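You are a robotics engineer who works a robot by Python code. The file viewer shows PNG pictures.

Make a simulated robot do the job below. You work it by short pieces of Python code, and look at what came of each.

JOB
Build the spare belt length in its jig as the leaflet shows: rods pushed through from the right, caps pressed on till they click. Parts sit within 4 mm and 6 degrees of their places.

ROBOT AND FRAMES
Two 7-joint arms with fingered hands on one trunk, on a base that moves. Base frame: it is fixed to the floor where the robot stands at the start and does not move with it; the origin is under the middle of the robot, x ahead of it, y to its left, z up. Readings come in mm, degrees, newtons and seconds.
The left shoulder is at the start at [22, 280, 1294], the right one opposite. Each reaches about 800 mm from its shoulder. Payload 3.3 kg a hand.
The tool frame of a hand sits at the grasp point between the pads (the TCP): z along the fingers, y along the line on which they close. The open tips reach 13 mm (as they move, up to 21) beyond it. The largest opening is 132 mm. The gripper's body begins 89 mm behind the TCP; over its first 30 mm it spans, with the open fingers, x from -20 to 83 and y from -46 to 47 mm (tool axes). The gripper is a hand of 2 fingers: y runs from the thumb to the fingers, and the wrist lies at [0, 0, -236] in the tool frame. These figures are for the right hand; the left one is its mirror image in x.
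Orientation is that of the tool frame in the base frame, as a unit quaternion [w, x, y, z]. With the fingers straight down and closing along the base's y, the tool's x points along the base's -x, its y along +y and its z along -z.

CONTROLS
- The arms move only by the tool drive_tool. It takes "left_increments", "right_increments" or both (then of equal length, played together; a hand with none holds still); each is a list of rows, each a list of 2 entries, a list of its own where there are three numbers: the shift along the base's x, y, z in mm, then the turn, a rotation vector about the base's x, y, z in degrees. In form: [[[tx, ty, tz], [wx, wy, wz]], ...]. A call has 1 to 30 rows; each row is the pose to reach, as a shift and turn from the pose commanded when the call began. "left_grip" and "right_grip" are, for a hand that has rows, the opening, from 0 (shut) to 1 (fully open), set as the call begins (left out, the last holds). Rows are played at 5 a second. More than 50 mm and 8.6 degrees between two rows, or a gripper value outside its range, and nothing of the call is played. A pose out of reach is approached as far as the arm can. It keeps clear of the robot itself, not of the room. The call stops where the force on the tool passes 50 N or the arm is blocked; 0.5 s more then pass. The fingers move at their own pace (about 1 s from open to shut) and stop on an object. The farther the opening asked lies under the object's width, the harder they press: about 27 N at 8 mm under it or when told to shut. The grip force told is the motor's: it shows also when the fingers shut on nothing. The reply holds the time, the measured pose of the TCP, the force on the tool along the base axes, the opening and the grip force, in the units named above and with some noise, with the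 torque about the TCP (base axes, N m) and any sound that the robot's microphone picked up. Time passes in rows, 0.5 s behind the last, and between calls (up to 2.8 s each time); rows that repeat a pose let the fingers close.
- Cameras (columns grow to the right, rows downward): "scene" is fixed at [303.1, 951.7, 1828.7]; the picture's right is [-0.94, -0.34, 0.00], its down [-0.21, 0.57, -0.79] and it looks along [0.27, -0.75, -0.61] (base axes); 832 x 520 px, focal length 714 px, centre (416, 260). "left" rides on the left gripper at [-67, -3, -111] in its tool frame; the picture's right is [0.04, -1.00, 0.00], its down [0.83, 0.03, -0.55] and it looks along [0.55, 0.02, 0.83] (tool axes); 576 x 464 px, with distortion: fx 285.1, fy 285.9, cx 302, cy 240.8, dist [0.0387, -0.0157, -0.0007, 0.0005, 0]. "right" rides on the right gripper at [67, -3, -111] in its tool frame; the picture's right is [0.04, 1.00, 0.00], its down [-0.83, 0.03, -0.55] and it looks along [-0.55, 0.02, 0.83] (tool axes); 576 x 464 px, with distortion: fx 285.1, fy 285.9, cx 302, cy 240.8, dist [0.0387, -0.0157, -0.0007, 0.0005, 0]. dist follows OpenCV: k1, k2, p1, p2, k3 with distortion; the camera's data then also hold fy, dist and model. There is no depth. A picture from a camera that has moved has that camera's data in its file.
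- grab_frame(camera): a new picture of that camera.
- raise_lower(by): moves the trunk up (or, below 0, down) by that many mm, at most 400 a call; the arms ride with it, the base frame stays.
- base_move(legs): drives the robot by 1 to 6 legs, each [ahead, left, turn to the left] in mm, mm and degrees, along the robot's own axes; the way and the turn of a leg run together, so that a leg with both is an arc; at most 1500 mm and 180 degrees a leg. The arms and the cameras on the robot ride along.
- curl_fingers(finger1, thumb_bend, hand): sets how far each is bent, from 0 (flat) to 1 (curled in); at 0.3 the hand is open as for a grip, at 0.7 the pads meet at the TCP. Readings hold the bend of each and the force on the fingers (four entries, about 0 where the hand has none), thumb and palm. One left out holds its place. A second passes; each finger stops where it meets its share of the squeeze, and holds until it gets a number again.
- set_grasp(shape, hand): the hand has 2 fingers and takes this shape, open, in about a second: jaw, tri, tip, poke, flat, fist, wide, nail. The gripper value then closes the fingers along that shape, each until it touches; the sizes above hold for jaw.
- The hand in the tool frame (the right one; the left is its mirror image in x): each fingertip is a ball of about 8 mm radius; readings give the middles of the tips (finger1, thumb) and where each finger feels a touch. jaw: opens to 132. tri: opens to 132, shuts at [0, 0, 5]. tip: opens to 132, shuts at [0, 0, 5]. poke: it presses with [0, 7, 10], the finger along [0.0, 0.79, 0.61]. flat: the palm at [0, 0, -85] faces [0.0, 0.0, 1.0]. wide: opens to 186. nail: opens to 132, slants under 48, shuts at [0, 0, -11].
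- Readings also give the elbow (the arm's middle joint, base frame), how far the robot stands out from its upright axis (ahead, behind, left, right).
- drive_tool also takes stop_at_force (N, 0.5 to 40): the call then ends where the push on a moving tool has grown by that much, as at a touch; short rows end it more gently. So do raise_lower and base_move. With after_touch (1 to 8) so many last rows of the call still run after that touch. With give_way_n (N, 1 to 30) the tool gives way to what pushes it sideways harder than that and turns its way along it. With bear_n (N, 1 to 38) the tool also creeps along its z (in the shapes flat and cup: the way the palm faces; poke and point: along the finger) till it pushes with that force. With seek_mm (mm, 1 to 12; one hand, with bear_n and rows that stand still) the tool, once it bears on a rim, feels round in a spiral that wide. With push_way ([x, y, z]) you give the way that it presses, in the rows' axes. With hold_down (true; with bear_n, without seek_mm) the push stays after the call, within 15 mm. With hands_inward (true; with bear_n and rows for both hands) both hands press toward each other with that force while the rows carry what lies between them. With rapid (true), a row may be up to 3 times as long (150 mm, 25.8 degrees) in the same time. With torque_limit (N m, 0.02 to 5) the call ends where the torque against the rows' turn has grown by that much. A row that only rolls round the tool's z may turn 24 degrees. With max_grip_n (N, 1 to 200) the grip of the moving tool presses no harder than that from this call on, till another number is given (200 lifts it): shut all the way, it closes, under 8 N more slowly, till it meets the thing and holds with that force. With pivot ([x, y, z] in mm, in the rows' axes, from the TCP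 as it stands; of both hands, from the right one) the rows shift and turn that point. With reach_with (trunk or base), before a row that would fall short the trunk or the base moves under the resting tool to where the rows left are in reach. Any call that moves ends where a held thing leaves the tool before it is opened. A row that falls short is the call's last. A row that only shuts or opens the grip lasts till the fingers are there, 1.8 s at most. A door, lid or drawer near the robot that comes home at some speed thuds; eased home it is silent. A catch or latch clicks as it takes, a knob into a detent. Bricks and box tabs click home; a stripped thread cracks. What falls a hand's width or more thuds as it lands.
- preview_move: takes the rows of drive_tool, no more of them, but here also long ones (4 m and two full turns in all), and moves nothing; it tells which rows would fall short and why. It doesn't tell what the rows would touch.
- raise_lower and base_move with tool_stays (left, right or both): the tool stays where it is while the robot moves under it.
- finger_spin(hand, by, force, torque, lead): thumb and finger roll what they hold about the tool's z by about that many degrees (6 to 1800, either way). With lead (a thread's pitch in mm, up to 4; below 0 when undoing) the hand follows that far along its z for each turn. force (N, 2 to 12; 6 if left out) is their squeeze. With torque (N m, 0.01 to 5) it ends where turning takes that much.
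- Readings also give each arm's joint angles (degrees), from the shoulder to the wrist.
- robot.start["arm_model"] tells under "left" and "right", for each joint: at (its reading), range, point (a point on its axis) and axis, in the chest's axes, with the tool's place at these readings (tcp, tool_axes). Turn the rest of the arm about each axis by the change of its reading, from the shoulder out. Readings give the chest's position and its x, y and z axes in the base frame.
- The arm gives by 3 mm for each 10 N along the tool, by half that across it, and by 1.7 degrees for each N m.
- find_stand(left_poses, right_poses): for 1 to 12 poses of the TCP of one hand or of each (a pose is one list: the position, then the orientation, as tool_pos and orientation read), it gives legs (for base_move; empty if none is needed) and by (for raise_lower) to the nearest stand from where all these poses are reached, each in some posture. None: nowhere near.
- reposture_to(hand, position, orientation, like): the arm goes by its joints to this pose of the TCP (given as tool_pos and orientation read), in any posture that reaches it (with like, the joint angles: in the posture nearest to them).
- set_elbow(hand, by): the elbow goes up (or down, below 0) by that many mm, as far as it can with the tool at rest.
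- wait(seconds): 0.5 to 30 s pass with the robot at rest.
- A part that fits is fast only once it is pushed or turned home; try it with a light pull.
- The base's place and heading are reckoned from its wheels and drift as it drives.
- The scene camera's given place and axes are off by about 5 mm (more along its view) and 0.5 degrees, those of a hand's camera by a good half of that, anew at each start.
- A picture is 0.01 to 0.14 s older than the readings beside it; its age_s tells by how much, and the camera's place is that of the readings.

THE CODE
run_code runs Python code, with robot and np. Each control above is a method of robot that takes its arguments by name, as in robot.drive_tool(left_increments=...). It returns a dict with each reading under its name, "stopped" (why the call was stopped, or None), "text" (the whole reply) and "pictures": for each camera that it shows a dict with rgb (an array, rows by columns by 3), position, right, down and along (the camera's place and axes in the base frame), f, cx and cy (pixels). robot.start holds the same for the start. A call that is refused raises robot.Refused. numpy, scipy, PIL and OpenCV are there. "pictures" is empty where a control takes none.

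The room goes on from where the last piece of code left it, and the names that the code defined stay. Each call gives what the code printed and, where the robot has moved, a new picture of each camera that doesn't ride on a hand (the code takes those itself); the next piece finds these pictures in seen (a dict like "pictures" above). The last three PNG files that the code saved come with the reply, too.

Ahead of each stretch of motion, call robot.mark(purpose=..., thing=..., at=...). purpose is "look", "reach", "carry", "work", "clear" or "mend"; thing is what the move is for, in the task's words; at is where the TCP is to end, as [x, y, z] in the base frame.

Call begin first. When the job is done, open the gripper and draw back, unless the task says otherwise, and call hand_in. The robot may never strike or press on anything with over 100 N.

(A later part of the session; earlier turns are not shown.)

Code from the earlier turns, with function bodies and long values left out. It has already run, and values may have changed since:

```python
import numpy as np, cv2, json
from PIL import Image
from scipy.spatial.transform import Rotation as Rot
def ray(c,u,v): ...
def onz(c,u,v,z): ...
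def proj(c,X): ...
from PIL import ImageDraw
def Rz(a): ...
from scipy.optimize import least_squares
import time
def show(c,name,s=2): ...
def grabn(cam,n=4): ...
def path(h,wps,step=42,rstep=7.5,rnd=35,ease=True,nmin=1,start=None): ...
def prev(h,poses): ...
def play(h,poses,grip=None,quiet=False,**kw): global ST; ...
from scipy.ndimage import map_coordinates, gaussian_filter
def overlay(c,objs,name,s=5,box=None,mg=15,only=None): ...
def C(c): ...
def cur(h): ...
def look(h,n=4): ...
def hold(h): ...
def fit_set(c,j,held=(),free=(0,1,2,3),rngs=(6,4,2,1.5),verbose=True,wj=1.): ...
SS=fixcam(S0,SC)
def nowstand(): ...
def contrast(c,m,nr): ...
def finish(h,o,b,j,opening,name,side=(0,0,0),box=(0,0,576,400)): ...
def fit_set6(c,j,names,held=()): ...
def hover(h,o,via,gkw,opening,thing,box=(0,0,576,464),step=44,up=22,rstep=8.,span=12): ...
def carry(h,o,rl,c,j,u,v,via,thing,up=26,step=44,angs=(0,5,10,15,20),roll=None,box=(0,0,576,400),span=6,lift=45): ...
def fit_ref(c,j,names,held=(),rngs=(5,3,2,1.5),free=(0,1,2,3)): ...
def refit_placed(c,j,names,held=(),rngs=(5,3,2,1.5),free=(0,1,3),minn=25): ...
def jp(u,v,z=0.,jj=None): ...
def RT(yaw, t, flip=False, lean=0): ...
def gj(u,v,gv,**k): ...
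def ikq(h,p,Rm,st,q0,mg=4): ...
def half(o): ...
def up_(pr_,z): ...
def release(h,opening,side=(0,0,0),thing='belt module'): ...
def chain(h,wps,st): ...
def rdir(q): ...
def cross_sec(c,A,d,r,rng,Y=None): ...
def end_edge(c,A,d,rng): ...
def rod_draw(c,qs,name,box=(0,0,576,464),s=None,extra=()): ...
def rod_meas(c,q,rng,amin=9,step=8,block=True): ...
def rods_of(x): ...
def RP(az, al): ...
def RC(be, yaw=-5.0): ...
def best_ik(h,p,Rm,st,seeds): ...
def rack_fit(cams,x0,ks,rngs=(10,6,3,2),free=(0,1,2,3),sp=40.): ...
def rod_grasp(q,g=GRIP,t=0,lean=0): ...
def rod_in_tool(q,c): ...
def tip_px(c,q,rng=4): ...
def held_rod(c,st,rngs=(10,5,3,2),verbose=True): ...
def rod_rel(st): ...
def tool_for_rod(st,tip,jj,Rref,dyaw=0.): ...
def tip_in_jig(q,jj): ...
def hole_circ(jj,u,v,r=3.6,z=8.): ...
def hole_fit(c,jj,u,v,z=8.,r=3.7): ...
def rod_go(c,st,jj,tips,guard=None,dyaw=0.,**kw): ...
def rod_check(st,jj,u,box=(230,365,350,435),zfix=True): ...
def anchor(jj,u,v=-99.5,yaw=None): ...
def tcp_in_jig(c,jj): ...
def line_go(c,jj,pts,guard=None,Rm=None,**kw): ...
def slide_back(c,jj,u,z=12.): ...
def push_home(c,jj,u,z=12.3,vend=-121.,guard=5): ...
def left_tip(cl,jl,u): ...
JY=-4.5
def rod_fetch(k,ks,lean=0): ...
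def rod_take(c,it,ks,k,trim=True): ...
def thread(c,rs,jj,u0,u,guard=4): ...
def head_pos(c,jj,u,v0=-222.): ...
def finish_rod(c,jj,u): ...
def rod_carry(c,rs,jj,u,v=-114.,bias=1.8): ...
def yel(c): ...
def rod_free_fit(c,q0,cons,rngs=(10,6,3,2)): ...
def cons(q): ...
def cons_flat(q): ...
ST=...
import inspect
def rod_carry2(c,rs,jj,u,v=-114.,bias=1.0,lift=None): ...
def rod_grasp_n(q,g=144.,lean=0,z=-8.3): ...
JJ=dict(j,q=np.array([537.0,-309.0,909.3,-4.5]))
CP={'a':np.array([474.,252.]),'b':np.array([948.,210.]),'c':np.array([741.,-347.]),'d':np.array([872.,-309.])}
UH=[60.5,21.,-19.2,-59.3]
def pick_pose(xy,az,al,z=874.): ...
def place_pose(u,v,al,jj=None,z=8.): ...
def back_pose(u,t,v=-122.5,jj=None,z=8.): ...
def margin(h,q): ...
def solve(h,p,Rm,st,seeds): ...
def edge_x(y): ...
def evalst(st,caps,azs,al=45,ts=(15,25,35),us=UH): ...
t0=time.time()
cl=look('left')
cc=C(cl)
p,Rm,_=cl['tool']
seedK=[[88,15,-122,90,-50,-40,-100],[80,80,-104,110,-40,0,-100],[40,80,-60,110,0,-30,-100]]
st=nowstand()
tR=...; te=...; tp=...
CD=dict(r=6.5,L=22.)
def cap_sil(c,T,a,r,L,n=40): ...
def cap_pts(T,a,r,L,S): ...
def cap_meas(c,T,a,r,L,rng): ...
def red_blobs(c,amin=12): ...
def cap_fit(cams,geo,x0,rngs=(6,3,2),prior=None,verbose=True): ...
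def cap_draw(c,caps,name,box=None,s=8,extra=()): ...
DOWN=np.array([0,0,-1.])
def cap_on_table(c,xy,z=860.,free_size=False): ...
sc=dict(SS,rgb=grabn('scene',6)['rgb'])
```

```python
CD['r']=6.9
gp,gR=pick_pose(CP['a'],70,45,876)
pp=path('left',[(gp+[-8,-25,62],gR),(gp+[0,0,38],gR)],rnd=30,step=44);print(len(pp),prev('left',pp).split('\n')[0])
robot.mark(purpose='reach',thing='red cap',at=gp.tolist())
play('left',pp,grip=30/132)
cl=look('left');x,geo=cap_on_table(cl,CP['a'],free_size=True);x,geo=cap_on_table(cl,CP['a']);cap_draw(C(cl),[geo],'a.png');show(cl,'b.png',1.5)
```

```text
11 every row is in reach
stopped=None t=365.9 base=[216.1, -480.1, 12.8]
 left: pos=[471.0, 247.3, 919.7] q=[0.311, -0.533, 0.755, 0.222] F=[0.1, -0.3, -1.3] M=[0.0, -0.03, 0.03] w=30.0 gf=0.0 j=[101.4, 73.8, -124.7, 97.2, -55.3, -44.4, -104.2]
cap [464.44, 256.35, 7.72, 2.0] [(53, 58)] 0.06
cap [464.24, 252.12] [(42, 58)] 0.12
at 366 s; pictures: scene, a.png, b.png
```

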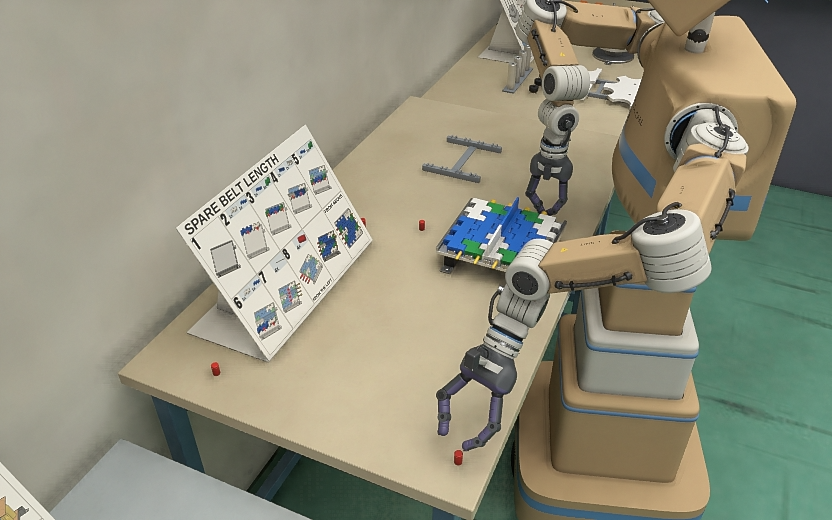

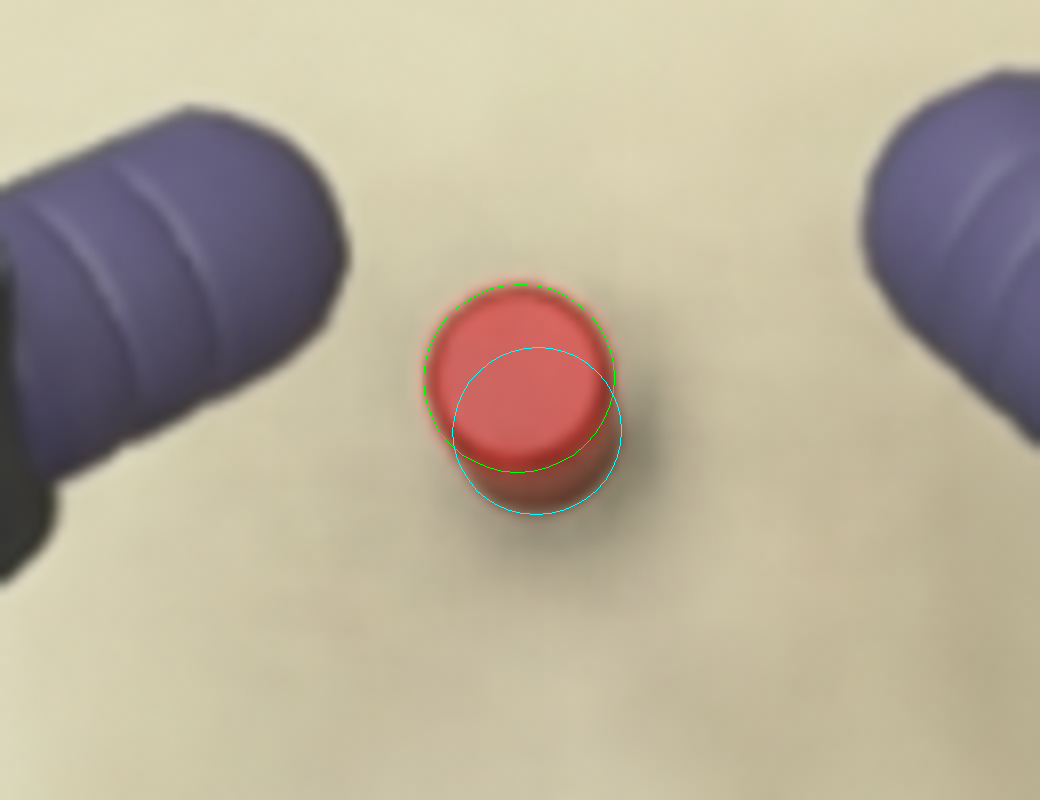

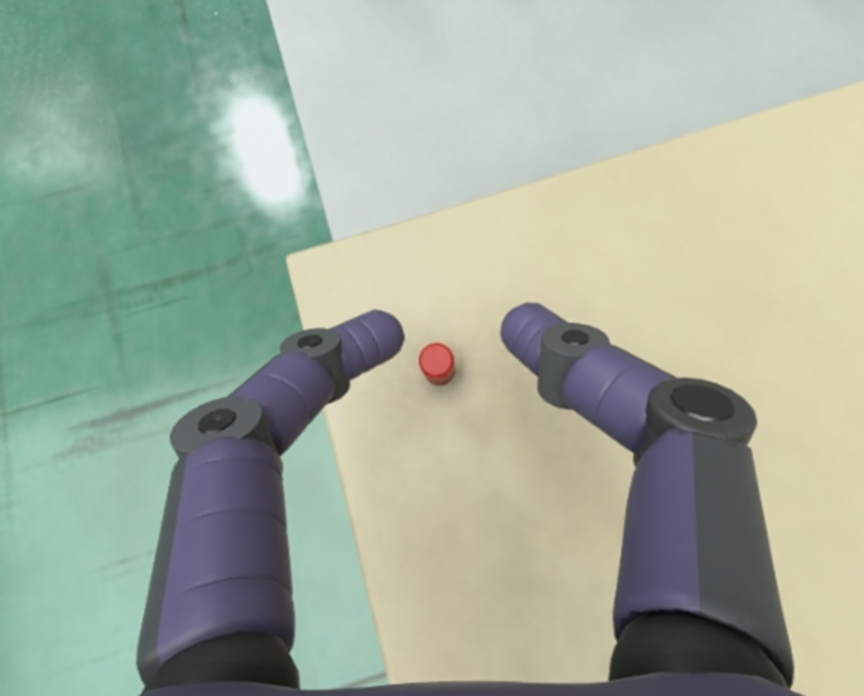

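```python
def cap_in_tool(geo,c,d=6.):
    p,Rm,tips=c['tool'];G_=Rm.T@(geo[0]+d*geo[1]-p);return G_,Rm.T@geo[1]
def ball_circ(c,tips=None):
    p,Rm,tp_=c['tool'];cc=C(c);out=[]
    for t_ in (tp_ if tips is None else tips):
        X=p+Rm@np.array(t_);w=X-cc['position'];w/=np.linalg.norm(w);e1=np.cross(w,[0,.3,1]);e1/=np.linalg.norm(e1);e2=np.cross(w,e1)
        out.append(np.array([X+8*(np.cos(a)*e1+np.sin(a)*e2) for a in np.linspace(0,2*np.pi,41)]))
    return out
BC=np.array([0,-.4,4.8])
print(cl['tool'][2],cap_in_tool(geo,cl))
p,Rm,_=cl['tool'];p0,R0_=cur('left');G_,a_=cap_in_tool(geo,cl);dl=Rm@(G_-BC);print(dl)
hz=np.array([dl[0],dl[1],0])
r=play('left',[(p0+hz*f+[0,0,dl[2]*g],R0_) for f,g in ((.45,.15),(.85,.4),(1,.66),(1,.87),(1,.97),(1,1))],stop_at_force=4)
cl=look('left');x,geo=cap_on_table(cl,x[:2]);cap_draw(C(cl),[geo],'a.png',extra=ball_circ(cl));print(cl['tool'][2],cap_in_tool(geo,cl))
```

```text
[[ -0.9  22.9   5.7]
 [  0.5 -22.5   4.3]] (array([28.48,  7.09, 31.66]), array([ 0.71, -0.  ,  0.71]))
[ -7.53   1.49 -39.11]
stopped=None t=368.2 base=[216.1, -480.1, 12.8]
 left: pos=[466.5, 252.9, 879.1] q=[0.312, -0.532, 0.756, 0.221] F=[-0.1, -0.5, -0.3] M=[0.0, -0.03, 0.02] w=30.0 gf=0.1 j=[92.5, 72.7, -123.8, 93.2, -44.9, -45.1, -108.1]
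cap [463.09, 252.08] [(39, 58)] 0.17
[[ -0.9  22.9   5.7]
 [  0.5 -22.5   4.3]] (array([2.43, 2.14, 1.97]), array([ 0.71, -0.  ,  0.71]))
at 368 s; pictures: scene, a.png
```

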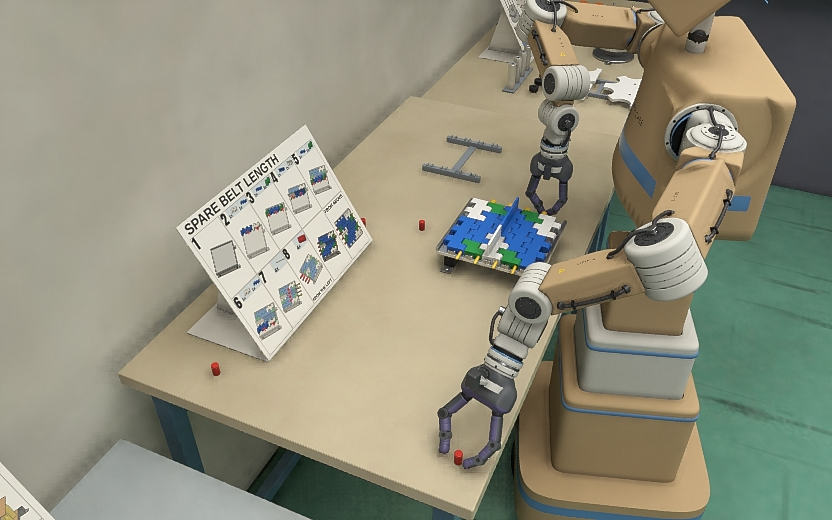

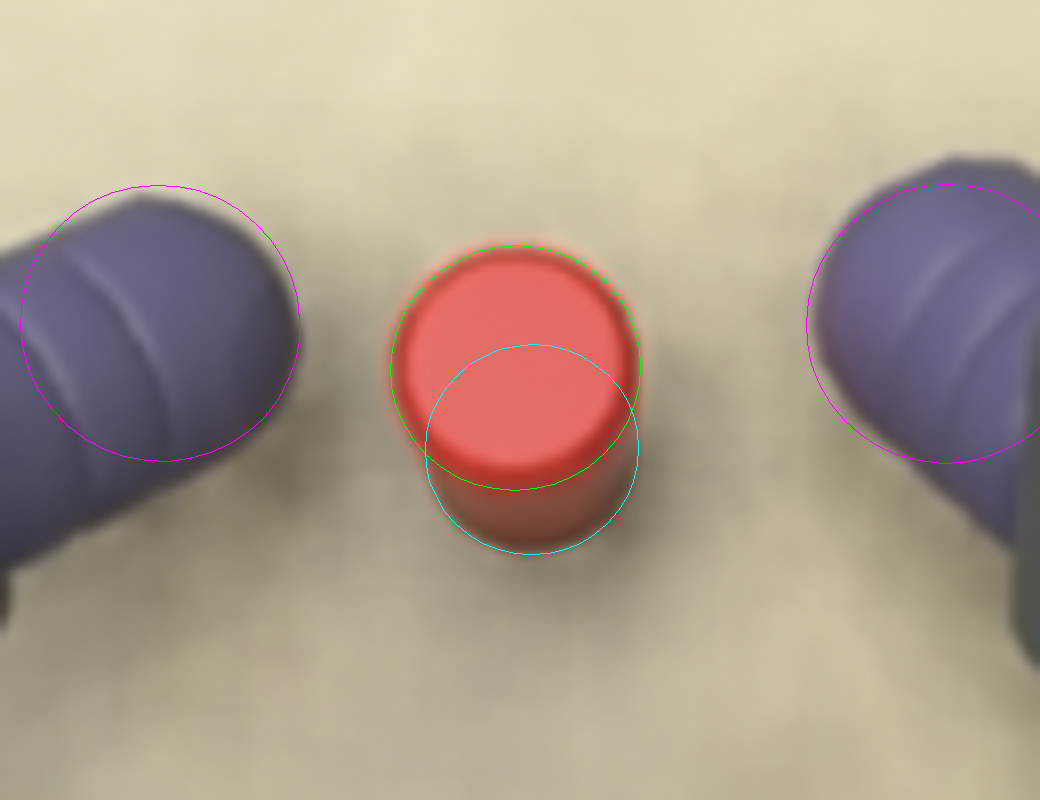

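```python
p,Rm,_=cl['tool'];p0,R0_=cur('left');G_,a_=cap_in_tool(geo,cl);dl=Rm@(G_-np.array([0,0,4.8]))*.85;dl[2]=0;print(dl)
r=play('left',[(p0+dl*f,R0_) for f in (.5,.9,1)],grip=22/132)
cl=look('left');x,geo=cap_on_table(cl,x[:2]);cap_draw(C(cl),[geo],'a.png',extra=ball_circ(cl));print(cl['tool'][2],cap_in_tool(geo,cl))
```

```text
[-2.78 -2.36  0.  ]
stopped=None t=369.3 base=[216.1, -480.1, 12.8]
 left: pos=[462.2, 248.9, 878.4] q=[0.313, -0.532, 0.756, 0.22] F=[-1.0, 0.3, -0.3] M=[-0.03, 0.02, -0.01] w=23.6 gf=0.0 j=[92.5, 73.3, -123.8, 94.4, -45.2, -45.8, -107.7]
cap [464.69, 251.62] [(39, 58)] 0.2
[[  0.   20.5   5.3]
 [  0.1 -20.    4.8]] (array([ 0.11, -1.14,  3.89]), array([ 0.71, -0.  ,  0.71]))
at 369 s; pictures: scene, a.png
```

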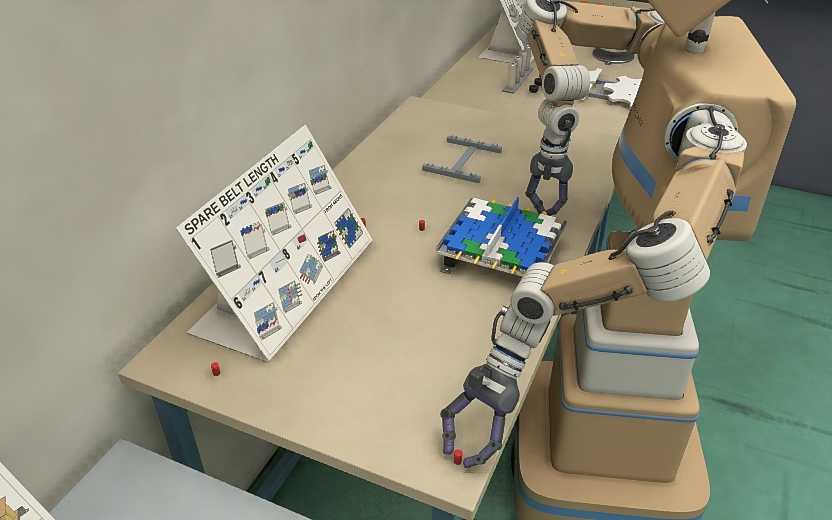

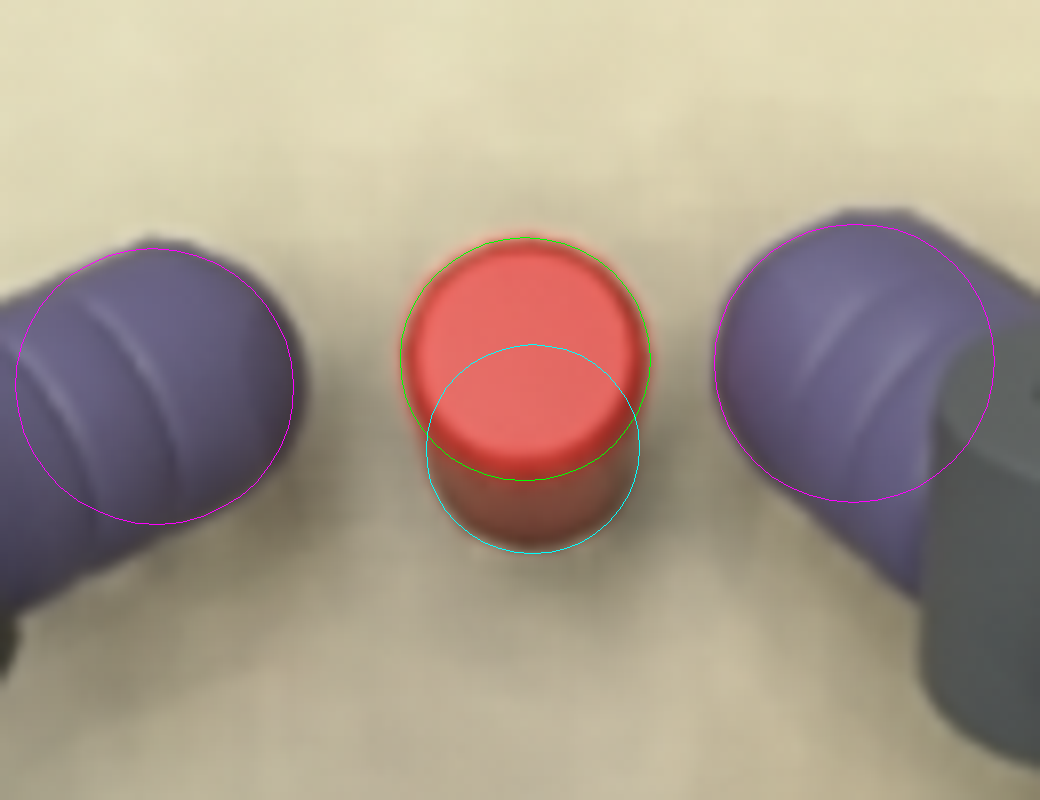

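```python
r=play('left',hold('left'),grip=0,max_grip_n=16);print(ST['left_finger forces'],ST.get('left_touch'),ST['left_fingertips'])
cl=look('left');x,geo=cap_on_table(cl,x[:2]);cap_draw(C(cl),[geo],'a.png',extra=ball_circ(cl));print(cap_in_tool(geo,cl))
```

```text
stopped=None t=370.6 base=[216.1, -480.1, 12.8]
 left: pos=[462.2, 248.9, 878.4] q=[0.313, -0.532, 0.756, 0.221] F=[0.1, -1.0, 1.1] M=[-0.03, -0.03, 0.02] w=10.1 gf=15.9 j=[92.5, 73.3, -123.8, 94.3, -45.2, -45.7, -107.7]
[14.7, 0.1, 0.0, 0.0, 14.7, 0.1] [[0.6, 5.6, 4.2], [0.3, -7.1, 5.0]] [[0.2, 10.7, 4.5], [-0.4, -12.1, 3.7]]
cap [463.96, 251.51] [(11, 58)] 0.03
(array([ 0.42, -0.55,  3.58]), array([ 0.71, -0.  ,  0.71]))
at 371 s; pictures: scene, a.png
```

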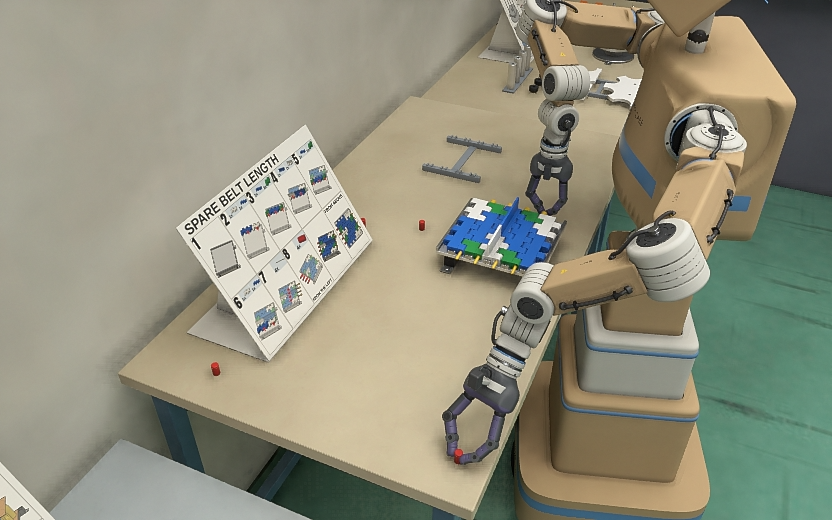

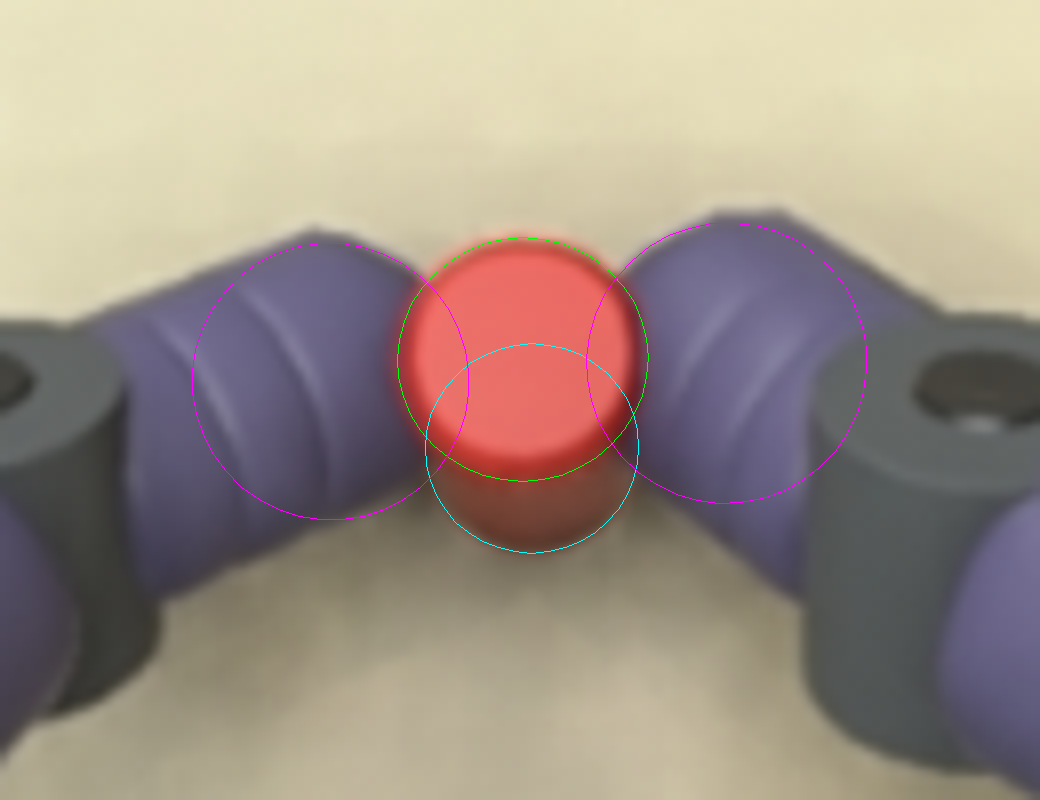

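```python
def cap_geo(c,hs):
    """hs: dict G (grip point on the axis, tool), a (axis, tool), d (from closed end)"""
    p,Rm,_=c['tool'];a=Rm@hs['a'];return p+Rm@hs['G']-hs['d']*a,a,CD['r'],CD['L']
def held_cap(c,hs,rngs=(4,2,1.5)):
    a0=np.array(hs['a']);ey=np.array([0,1.,0]);ep=np.cross(ey,a0);ep/=np.linalg.norm(ep)
    def mk(x):
        a=a0+np.radians(x[2])*ep+np.radians(x[3])*ey;return dict(hs,G=hs['G']+x[0]*ep+x[1]*ey,a=a/np.linalg.norm(a))
    x=cap_fit([C(c)],lambda x,i:cap_geo(c,mk(x)),[0,0,0,0],rngs=rngs,prior=[.05,.05,.03,.1]);return mk(x)
G_,a_=cap_in_tool(geo,cl);hs0=dict(G=G_,a=a_,d=6.)
p0,R0_=cur('left');tp,tR=place_pose(-59.3,114,45)
robot.mark(purpose='carry',thing='red cap',at=tp.tolist())
r=play('left',[(p0+[0,0,z],R0_) for z in (6,18,34)]);print(ST['left_finger forces'],ST.get('left_touch'))
cl=look('left');hs=held_cap(cl,hs0);print(hs);cap_draw(C(cl),[cap_geo(cl,hs)],'a.png')
```

```text
stopped=None t=371.8 base=[216.1, -480.1, 12.8]
 left: pos=[462.0, 249.7, 913.5] q=[0.313, -0.532, 0.756, 0.22] F=[0.3, -0.9, 0.5] M=[0.01, 0.0, -0.02] w=10.0 gf=15.4 j=[97.4, 76.0, -120.4, 97.4, -53.7, -45.4, -107.2]
[14.7, 0.0, 0.1, 0.0, 14.7, 0.1] [[-0.7, 5.2, 4.3], [-0.5, -7.1, 4.1]]
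cap [0.03, -0.06, 0.42, -1.19] [(13, 58)] 0.03
{'G': array([ 0.44, -0.62,  3.56]), 'a': array([ 0.71, -0.02,  0.7 ]), 'd': 6.0}
at 372 s; pictures: scene, a.png
```

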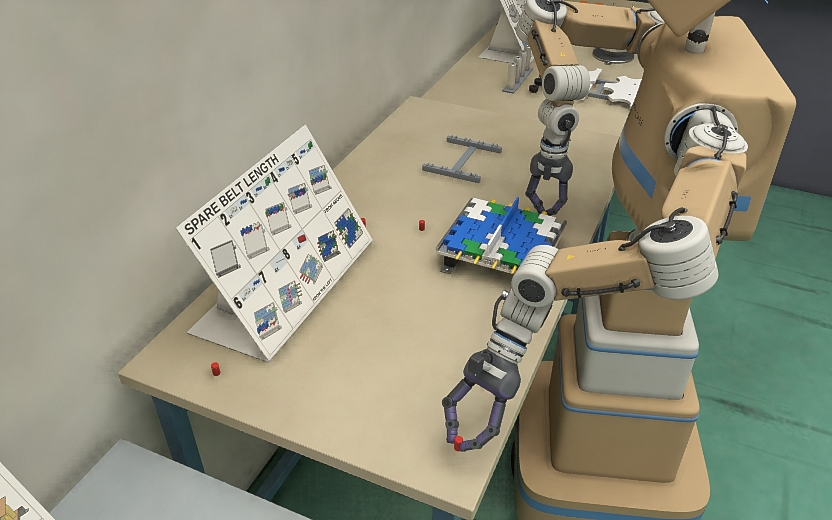

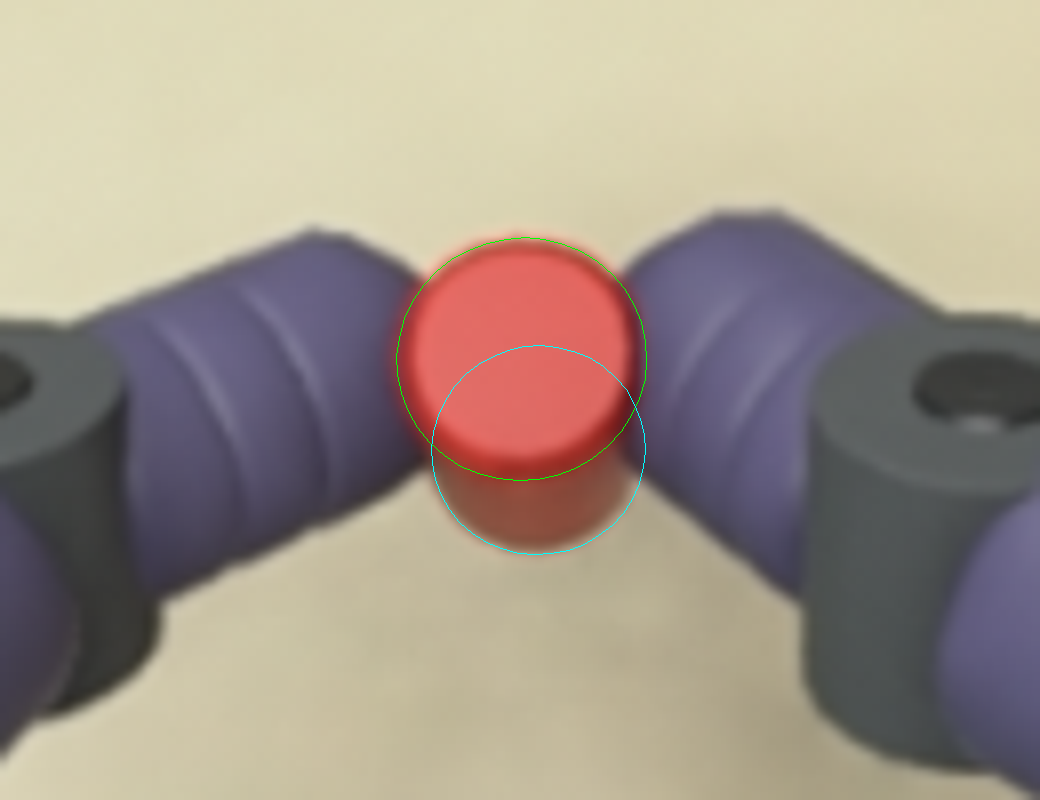

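```python
hs=dict(hs0,G=np.array([.43,-.6,3.57]))
def tool_for_cap(hs,mouth,jj,Rref,dyaw=0.):
    D=Rz(jj['q'][3]+dyaw)@[0,-1,0];d0=Rref@hs['a'];ax=np.cross(d0,D);A=Rot.from_rotvec(ax/max(np.linalg.norm(ax),1e-9)*np.arcsin(np.linalg.norm(ax))).as_matrix()@Rref
    return jp(*mouth,jj=jj)-A@(hs['G']+(CD['L']-hs['d'])*hs['a']),A
tp,tR=tool_for_cap(hs,(-59.3,152,8),JJ,RC(45,JY));dv=Rz(JY)@[0,1,0]
pp=path('left',[(tp+60*dv+[0,0,14],tR),(tp+6*dv,tR)],rnd=40,step=44)+[(tp,tR)];print(len(pp),prev('left',pp+[(tp-55*dv,tR)]).split('\n')[0])
r=play('left',pp);print(ST['left_finger forces'],ST.get('left_touch'))
cl=look('left');show(cl,'b.png',2)
rodline=lambda jj,u:np.array([jp(u,v,8,jj) for v in (100,122)])
cap_draw(C(cl),[cap_geo(cl,hs)],'a.png',box=(180,180,420,340),s=5,extra=[rodline(JJ,u) for u in UH])
```

```text
16 every row is in reach
stopped=None t=375.3 base=[216.1, -480.1, 12.8]
 left: pos=[490.3, -135.9, 920.7] q=[-0.284, -0.625, 0.679, -0.261] F=[-0.5, 0.8, 0.3] M=[0.01, 0.04, 0.01] w=9.9 gf=15.8 j=[83.9, 57.3, -100.5, 86.5, -62.5, 41.2, -74.6]
[14.5, 0.0, 0.1, 0.1, 14.5, 0.0] [[0.1, 5.1, 4.5], [-0.6, -6.8, 3.5]]
at 375 s; pictures: scene, b.png, a.png
```

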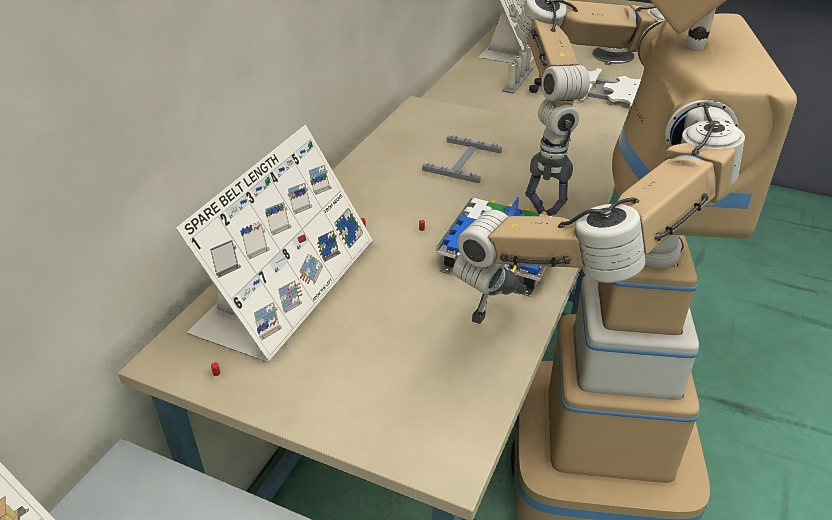

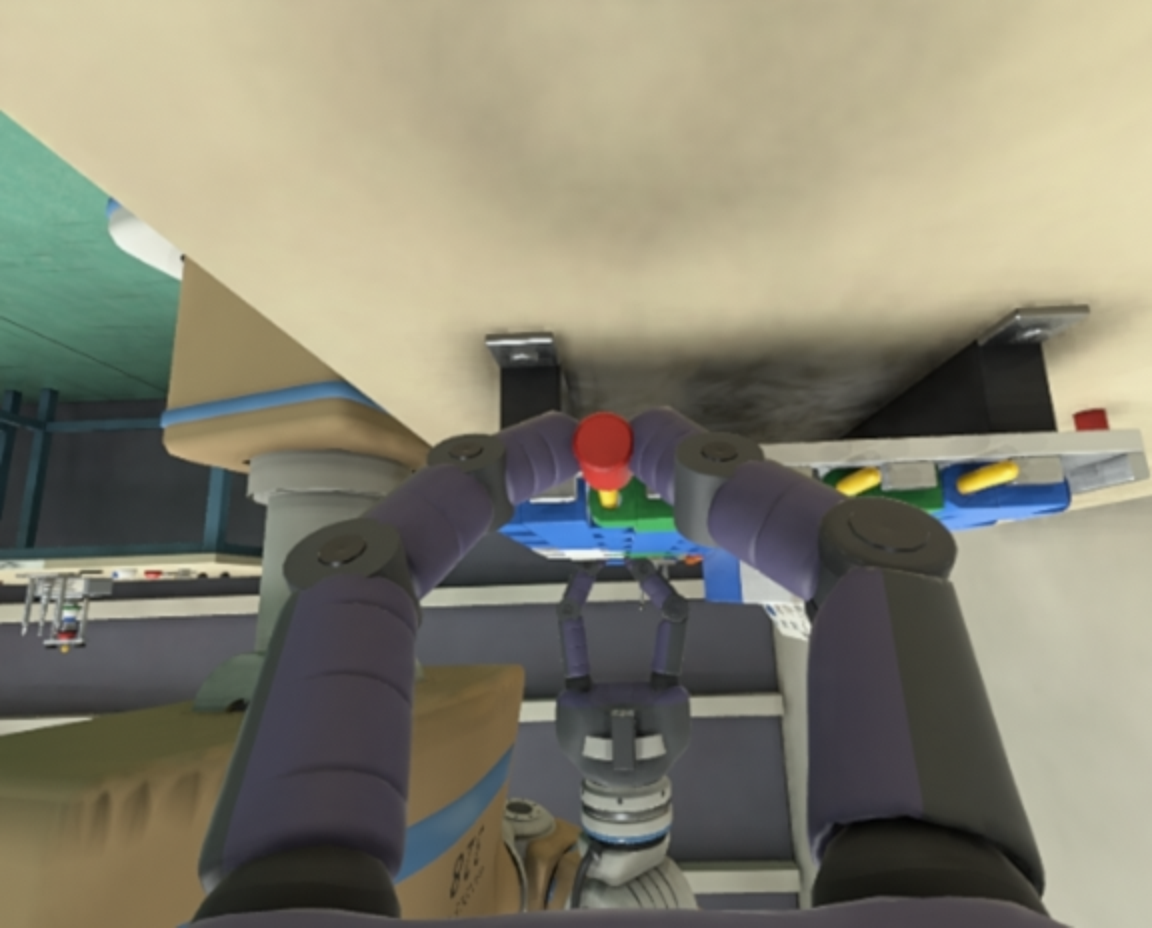

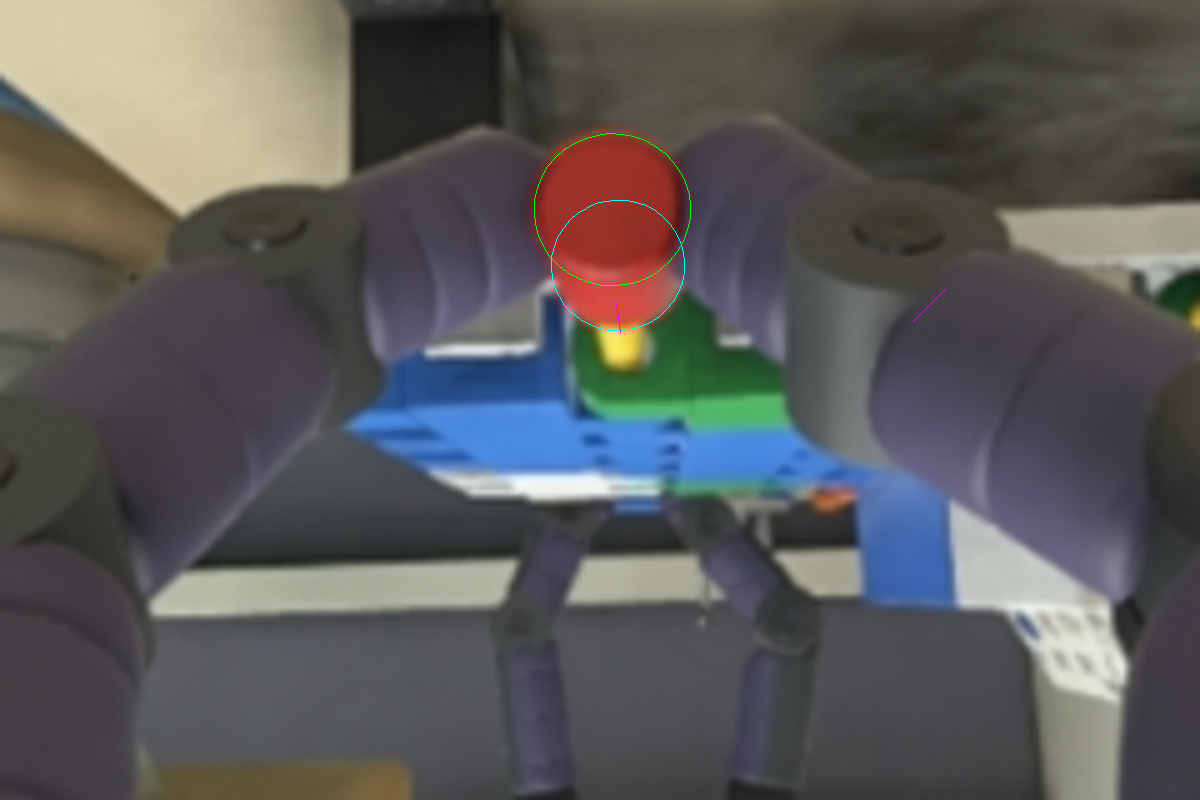

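```python
cc=C(cl);jl=fit_set(cc,JJ,rngs=(6,4,2,1.5))
def rod_end_curves(jj,u,z=7.6,vt=122.):
    out=[np.array([jp(u+2.8*np.cos(a),v,z+2.8*np.sin(a),jj) for a in np.linspace(0,2*np.pi,25)]) for v in (100,vt-5)]
    out.append(np.array([jp(u+du,vt,z+dz,jj) for du,dz in ((-.7,0),(.7,0),(0,0),(0,.7),(0,-.7))]));return out
def mouth_in_jig(c,hs,jj):
    T,a,_,L=cap_geo(c,hs);M=Rz(-jj['q'][3])@(T+L*a-jj['q'][:3]);d=Rz(-jj['q'][3])@a;return np.round(np.r_[M,np.degrees(np.arcsin(d[0])),np.degrees(np.arcsin(d[2]))],2)
print(mouth_in_jig(cl,hs,jl))
ex=sum([rod_end_curves(jl,u) for u in UH],[])
cap_draw(cc,[cap_geo(cl,hs)],'a.png',box=(255,200,355,275),s=12,extra=ex)
cap_draw(cc,[cap_geo(cl,hs)],'b.png',box=(400,205,576,275),s=8,extra=ex)
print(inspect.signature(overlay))
```

```text
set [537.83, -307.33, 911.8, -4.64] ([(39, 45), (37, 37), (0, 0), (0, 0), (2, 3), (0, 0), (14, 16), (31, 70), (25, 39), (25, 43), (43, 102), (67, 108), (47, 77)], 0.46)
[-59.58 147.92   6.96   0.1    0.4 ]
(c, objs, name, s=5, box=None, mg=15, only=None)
at 375 s; pictures: a.png, b.png
```

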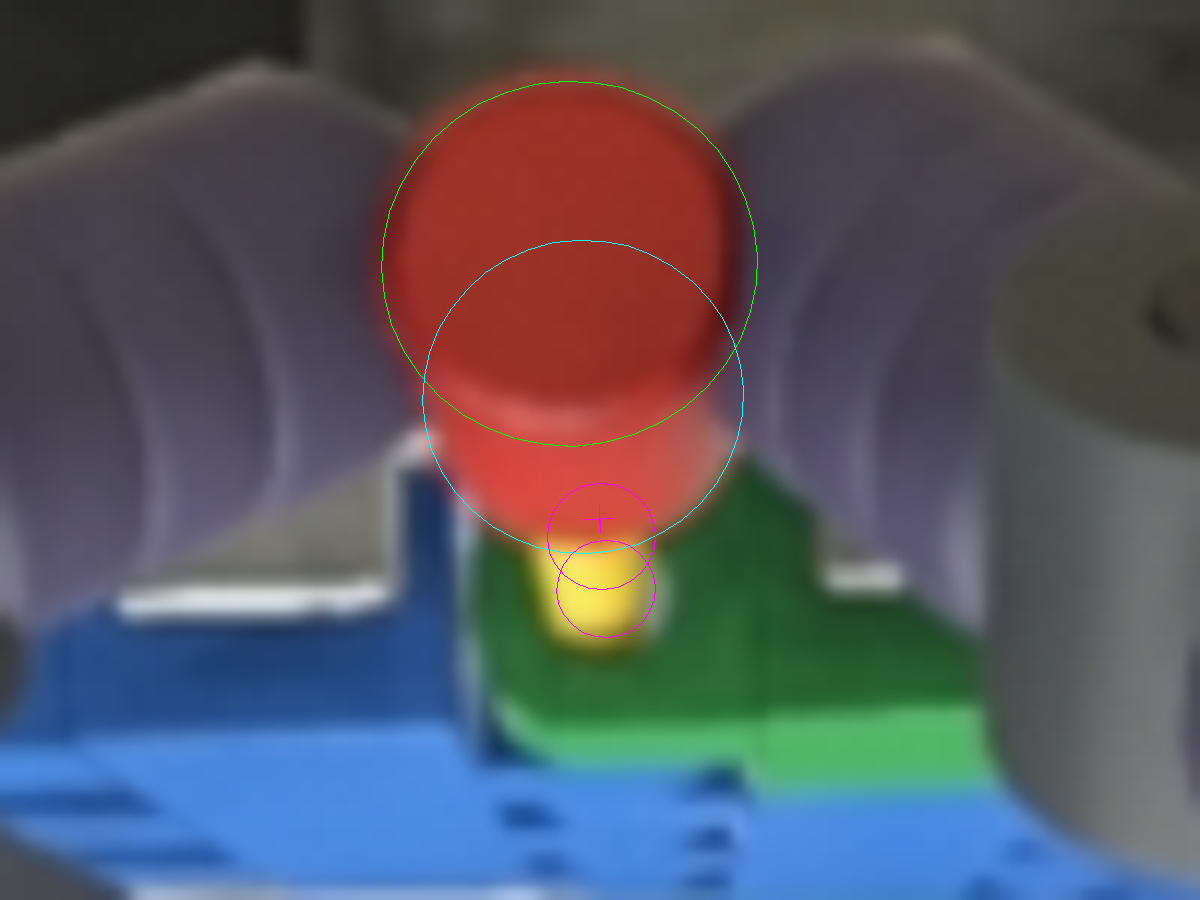

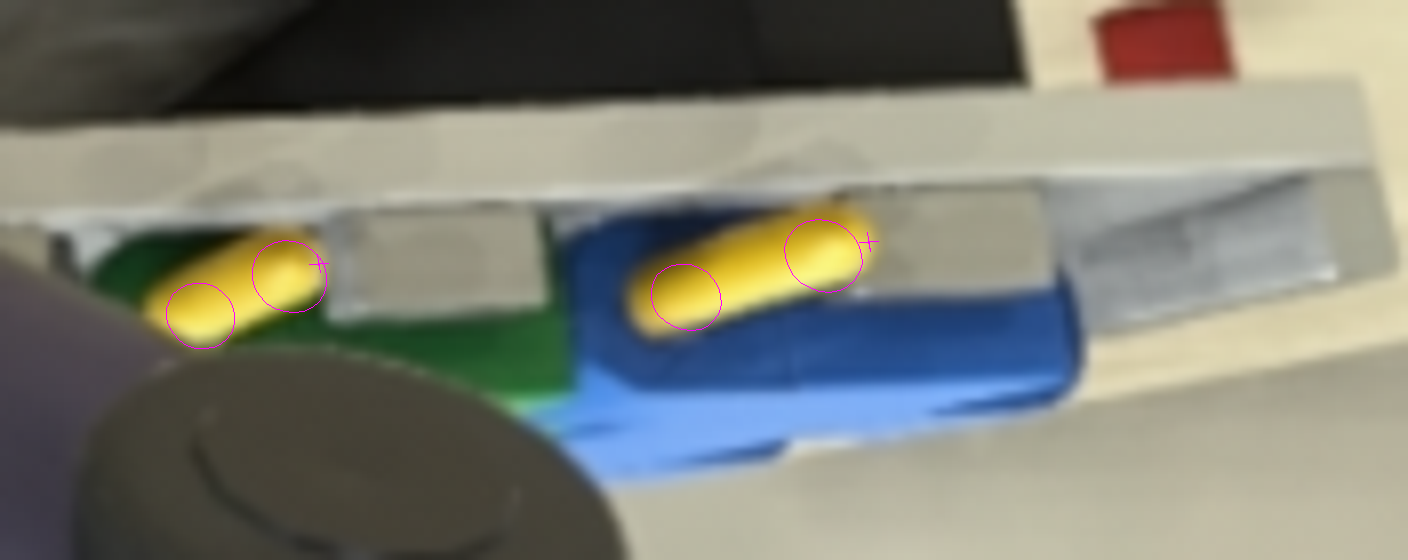

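```python
def cap_go(c,hs,jj,ms,guard=None,turn=True,**kw):
    p,Rm,_=c['tool'];p0,R0_=cur('left');P=[]
    for m in ms:
        if turn:a,A=tool_for_cap(hs,m,jj,Rm)
        else:A=Rm;a=jp(*m,jj=jj)-A@(hs['G']+(CD['L']-hs['d'])*hs['a'])
        P.append((a-p+p0,A@Rm.T@R0_))
    if guard:kw['stop_at_force']=guard
    r=play('left',P,**kw);print('  right F',r['right_ft_force'],r['right_tool_pos'],'left fingers',r['left_finger forces'],r.get('left_touch'));return r
def cap_check(hs,jl,u,name='a.png'):
    c=look('left');cc=C(c);jl=fit_set(cc,jl,rngs=(5,3,2,1.5),verbose=False);print('jig',np.round(jl['q'],2),'mouth',mouth_in_jig(c,hs,jl))
    cap_draw(cc,[cap_geo(c,hs)],name,box=(255,195,355,270),s=12,extra=rod_end_curves(jl,u));return c,jl
robot.mark(purpose='work',thing='red cap',at=tool_for_cap(hs,(-59.4,101,7.5),jl,RC(45,JY))[0].tolist())
ja=anchor(jl,-59.4,v=110)
r=cap_go(cl,hs,ja,[(-59.4,v,7.5) for v in (141,132,127,125)],guard=3,turn=False)
cl,jl=cap_check(hs,ja,-59.4)
```

```text
stopped=None t=376.9 base=[216.1, -480.1, 12.8]
 left: pos=[488.3, -158.4, 920.7] q=[-0.282, -0.626, 0.678, -0.262] F=[-0.6, -0.4, 0.0] M=[0.01, -0.03, 0.03] w=9.9 gf=15.8 j=[82.0, 57.6, -97.8, 92.0, -60.0, 37.7, -69.1]
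  right F [0.5, -4.0, 0.0] [468.1, -425.2, 919.4] left fingers [14.5, 0.0, 0.0, 0.1, 14.6, 0.0] [[0.2, 5.9, 4.5], [0.3, -7.2, 4.2]]
jig [ 536.4  -307.2   910.4    -4.67] mouth [-59.29 124.96   7.75   0.16   0.28]
at 377 s; pictures: scene, a.png
```

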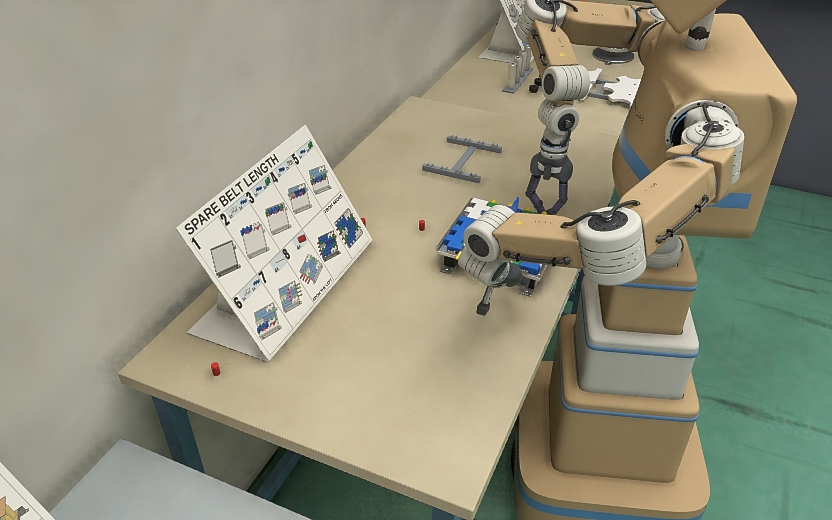

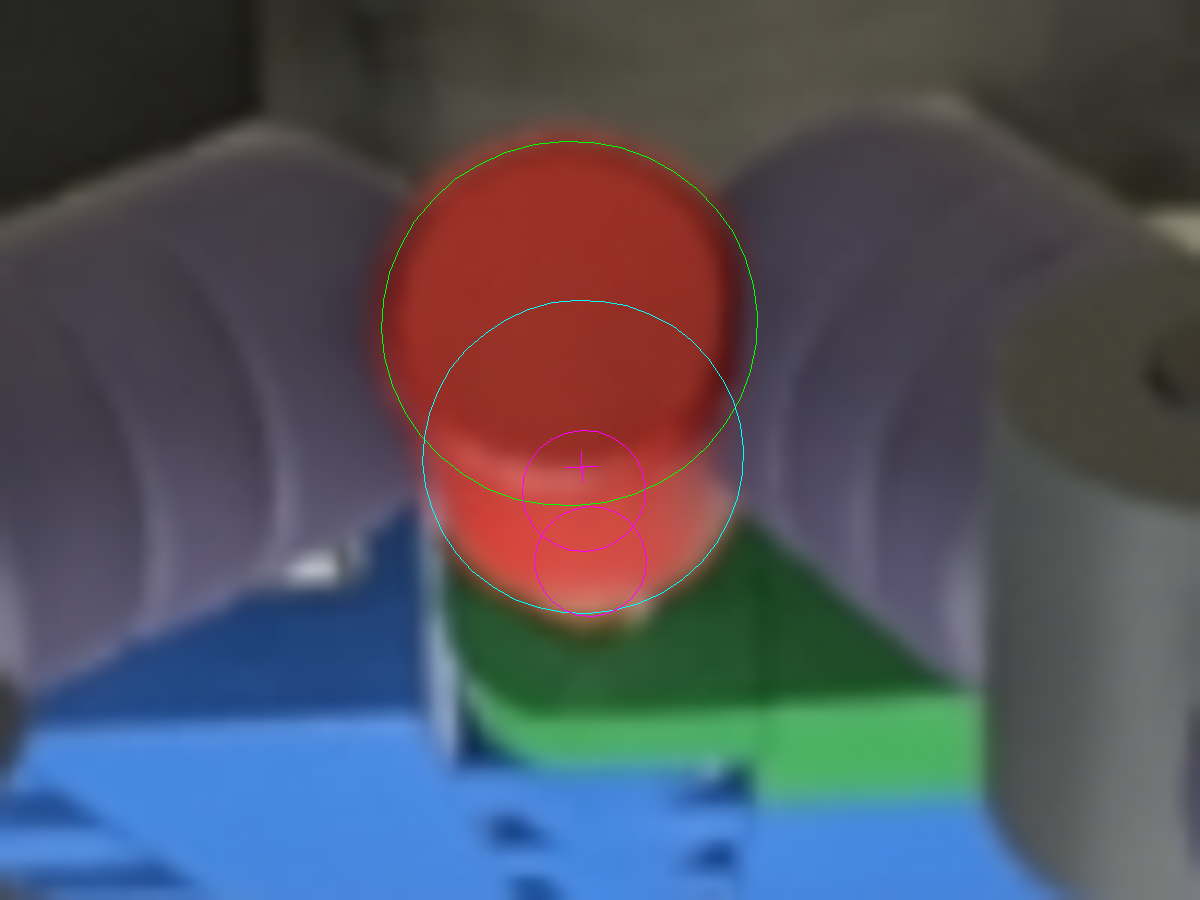

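```python
ja=anchor(jl,-59.4,v=110)
r=cap_go(cl,hs,ja,[(-59.35,v,7.65) for v in (123,121,119,116,113,110,107,104,102)],guard=4,turn=False)
cl,jl=cap_check(hs,ja,-59.4)
```

```text
stopped=None t=379.1 base=[216.1, -480.0, 12.8]
 left: pos=[486.7, -181.0, 919.8] q=[-0.283, -0.626, 0.678, -0.262] F=[1.1, 2.3, 0.0] M=[0.03, 0.0, -0.02] w=9.4 gf=15.9 j=[80.2, 57.4, -95.7, 96.8, -57.8, 34.3, -64.2]
  !! heard: snap
  right F [0.0, -3.9, 0.2] [468.1, -425.1, 919.3] left fingers [13.9, 0.0, 0.1, 0.1, 14.7, 0.1] [[0.2, 5.5, 4.8], [-1.1, -6.7, 3.7]]
jig [ 536.19 -307.63  909.76   -4.49] mouth [-59.62 103.59   7.57   0.02   0.19]
at 379 s; pictures: scene, a.png
```

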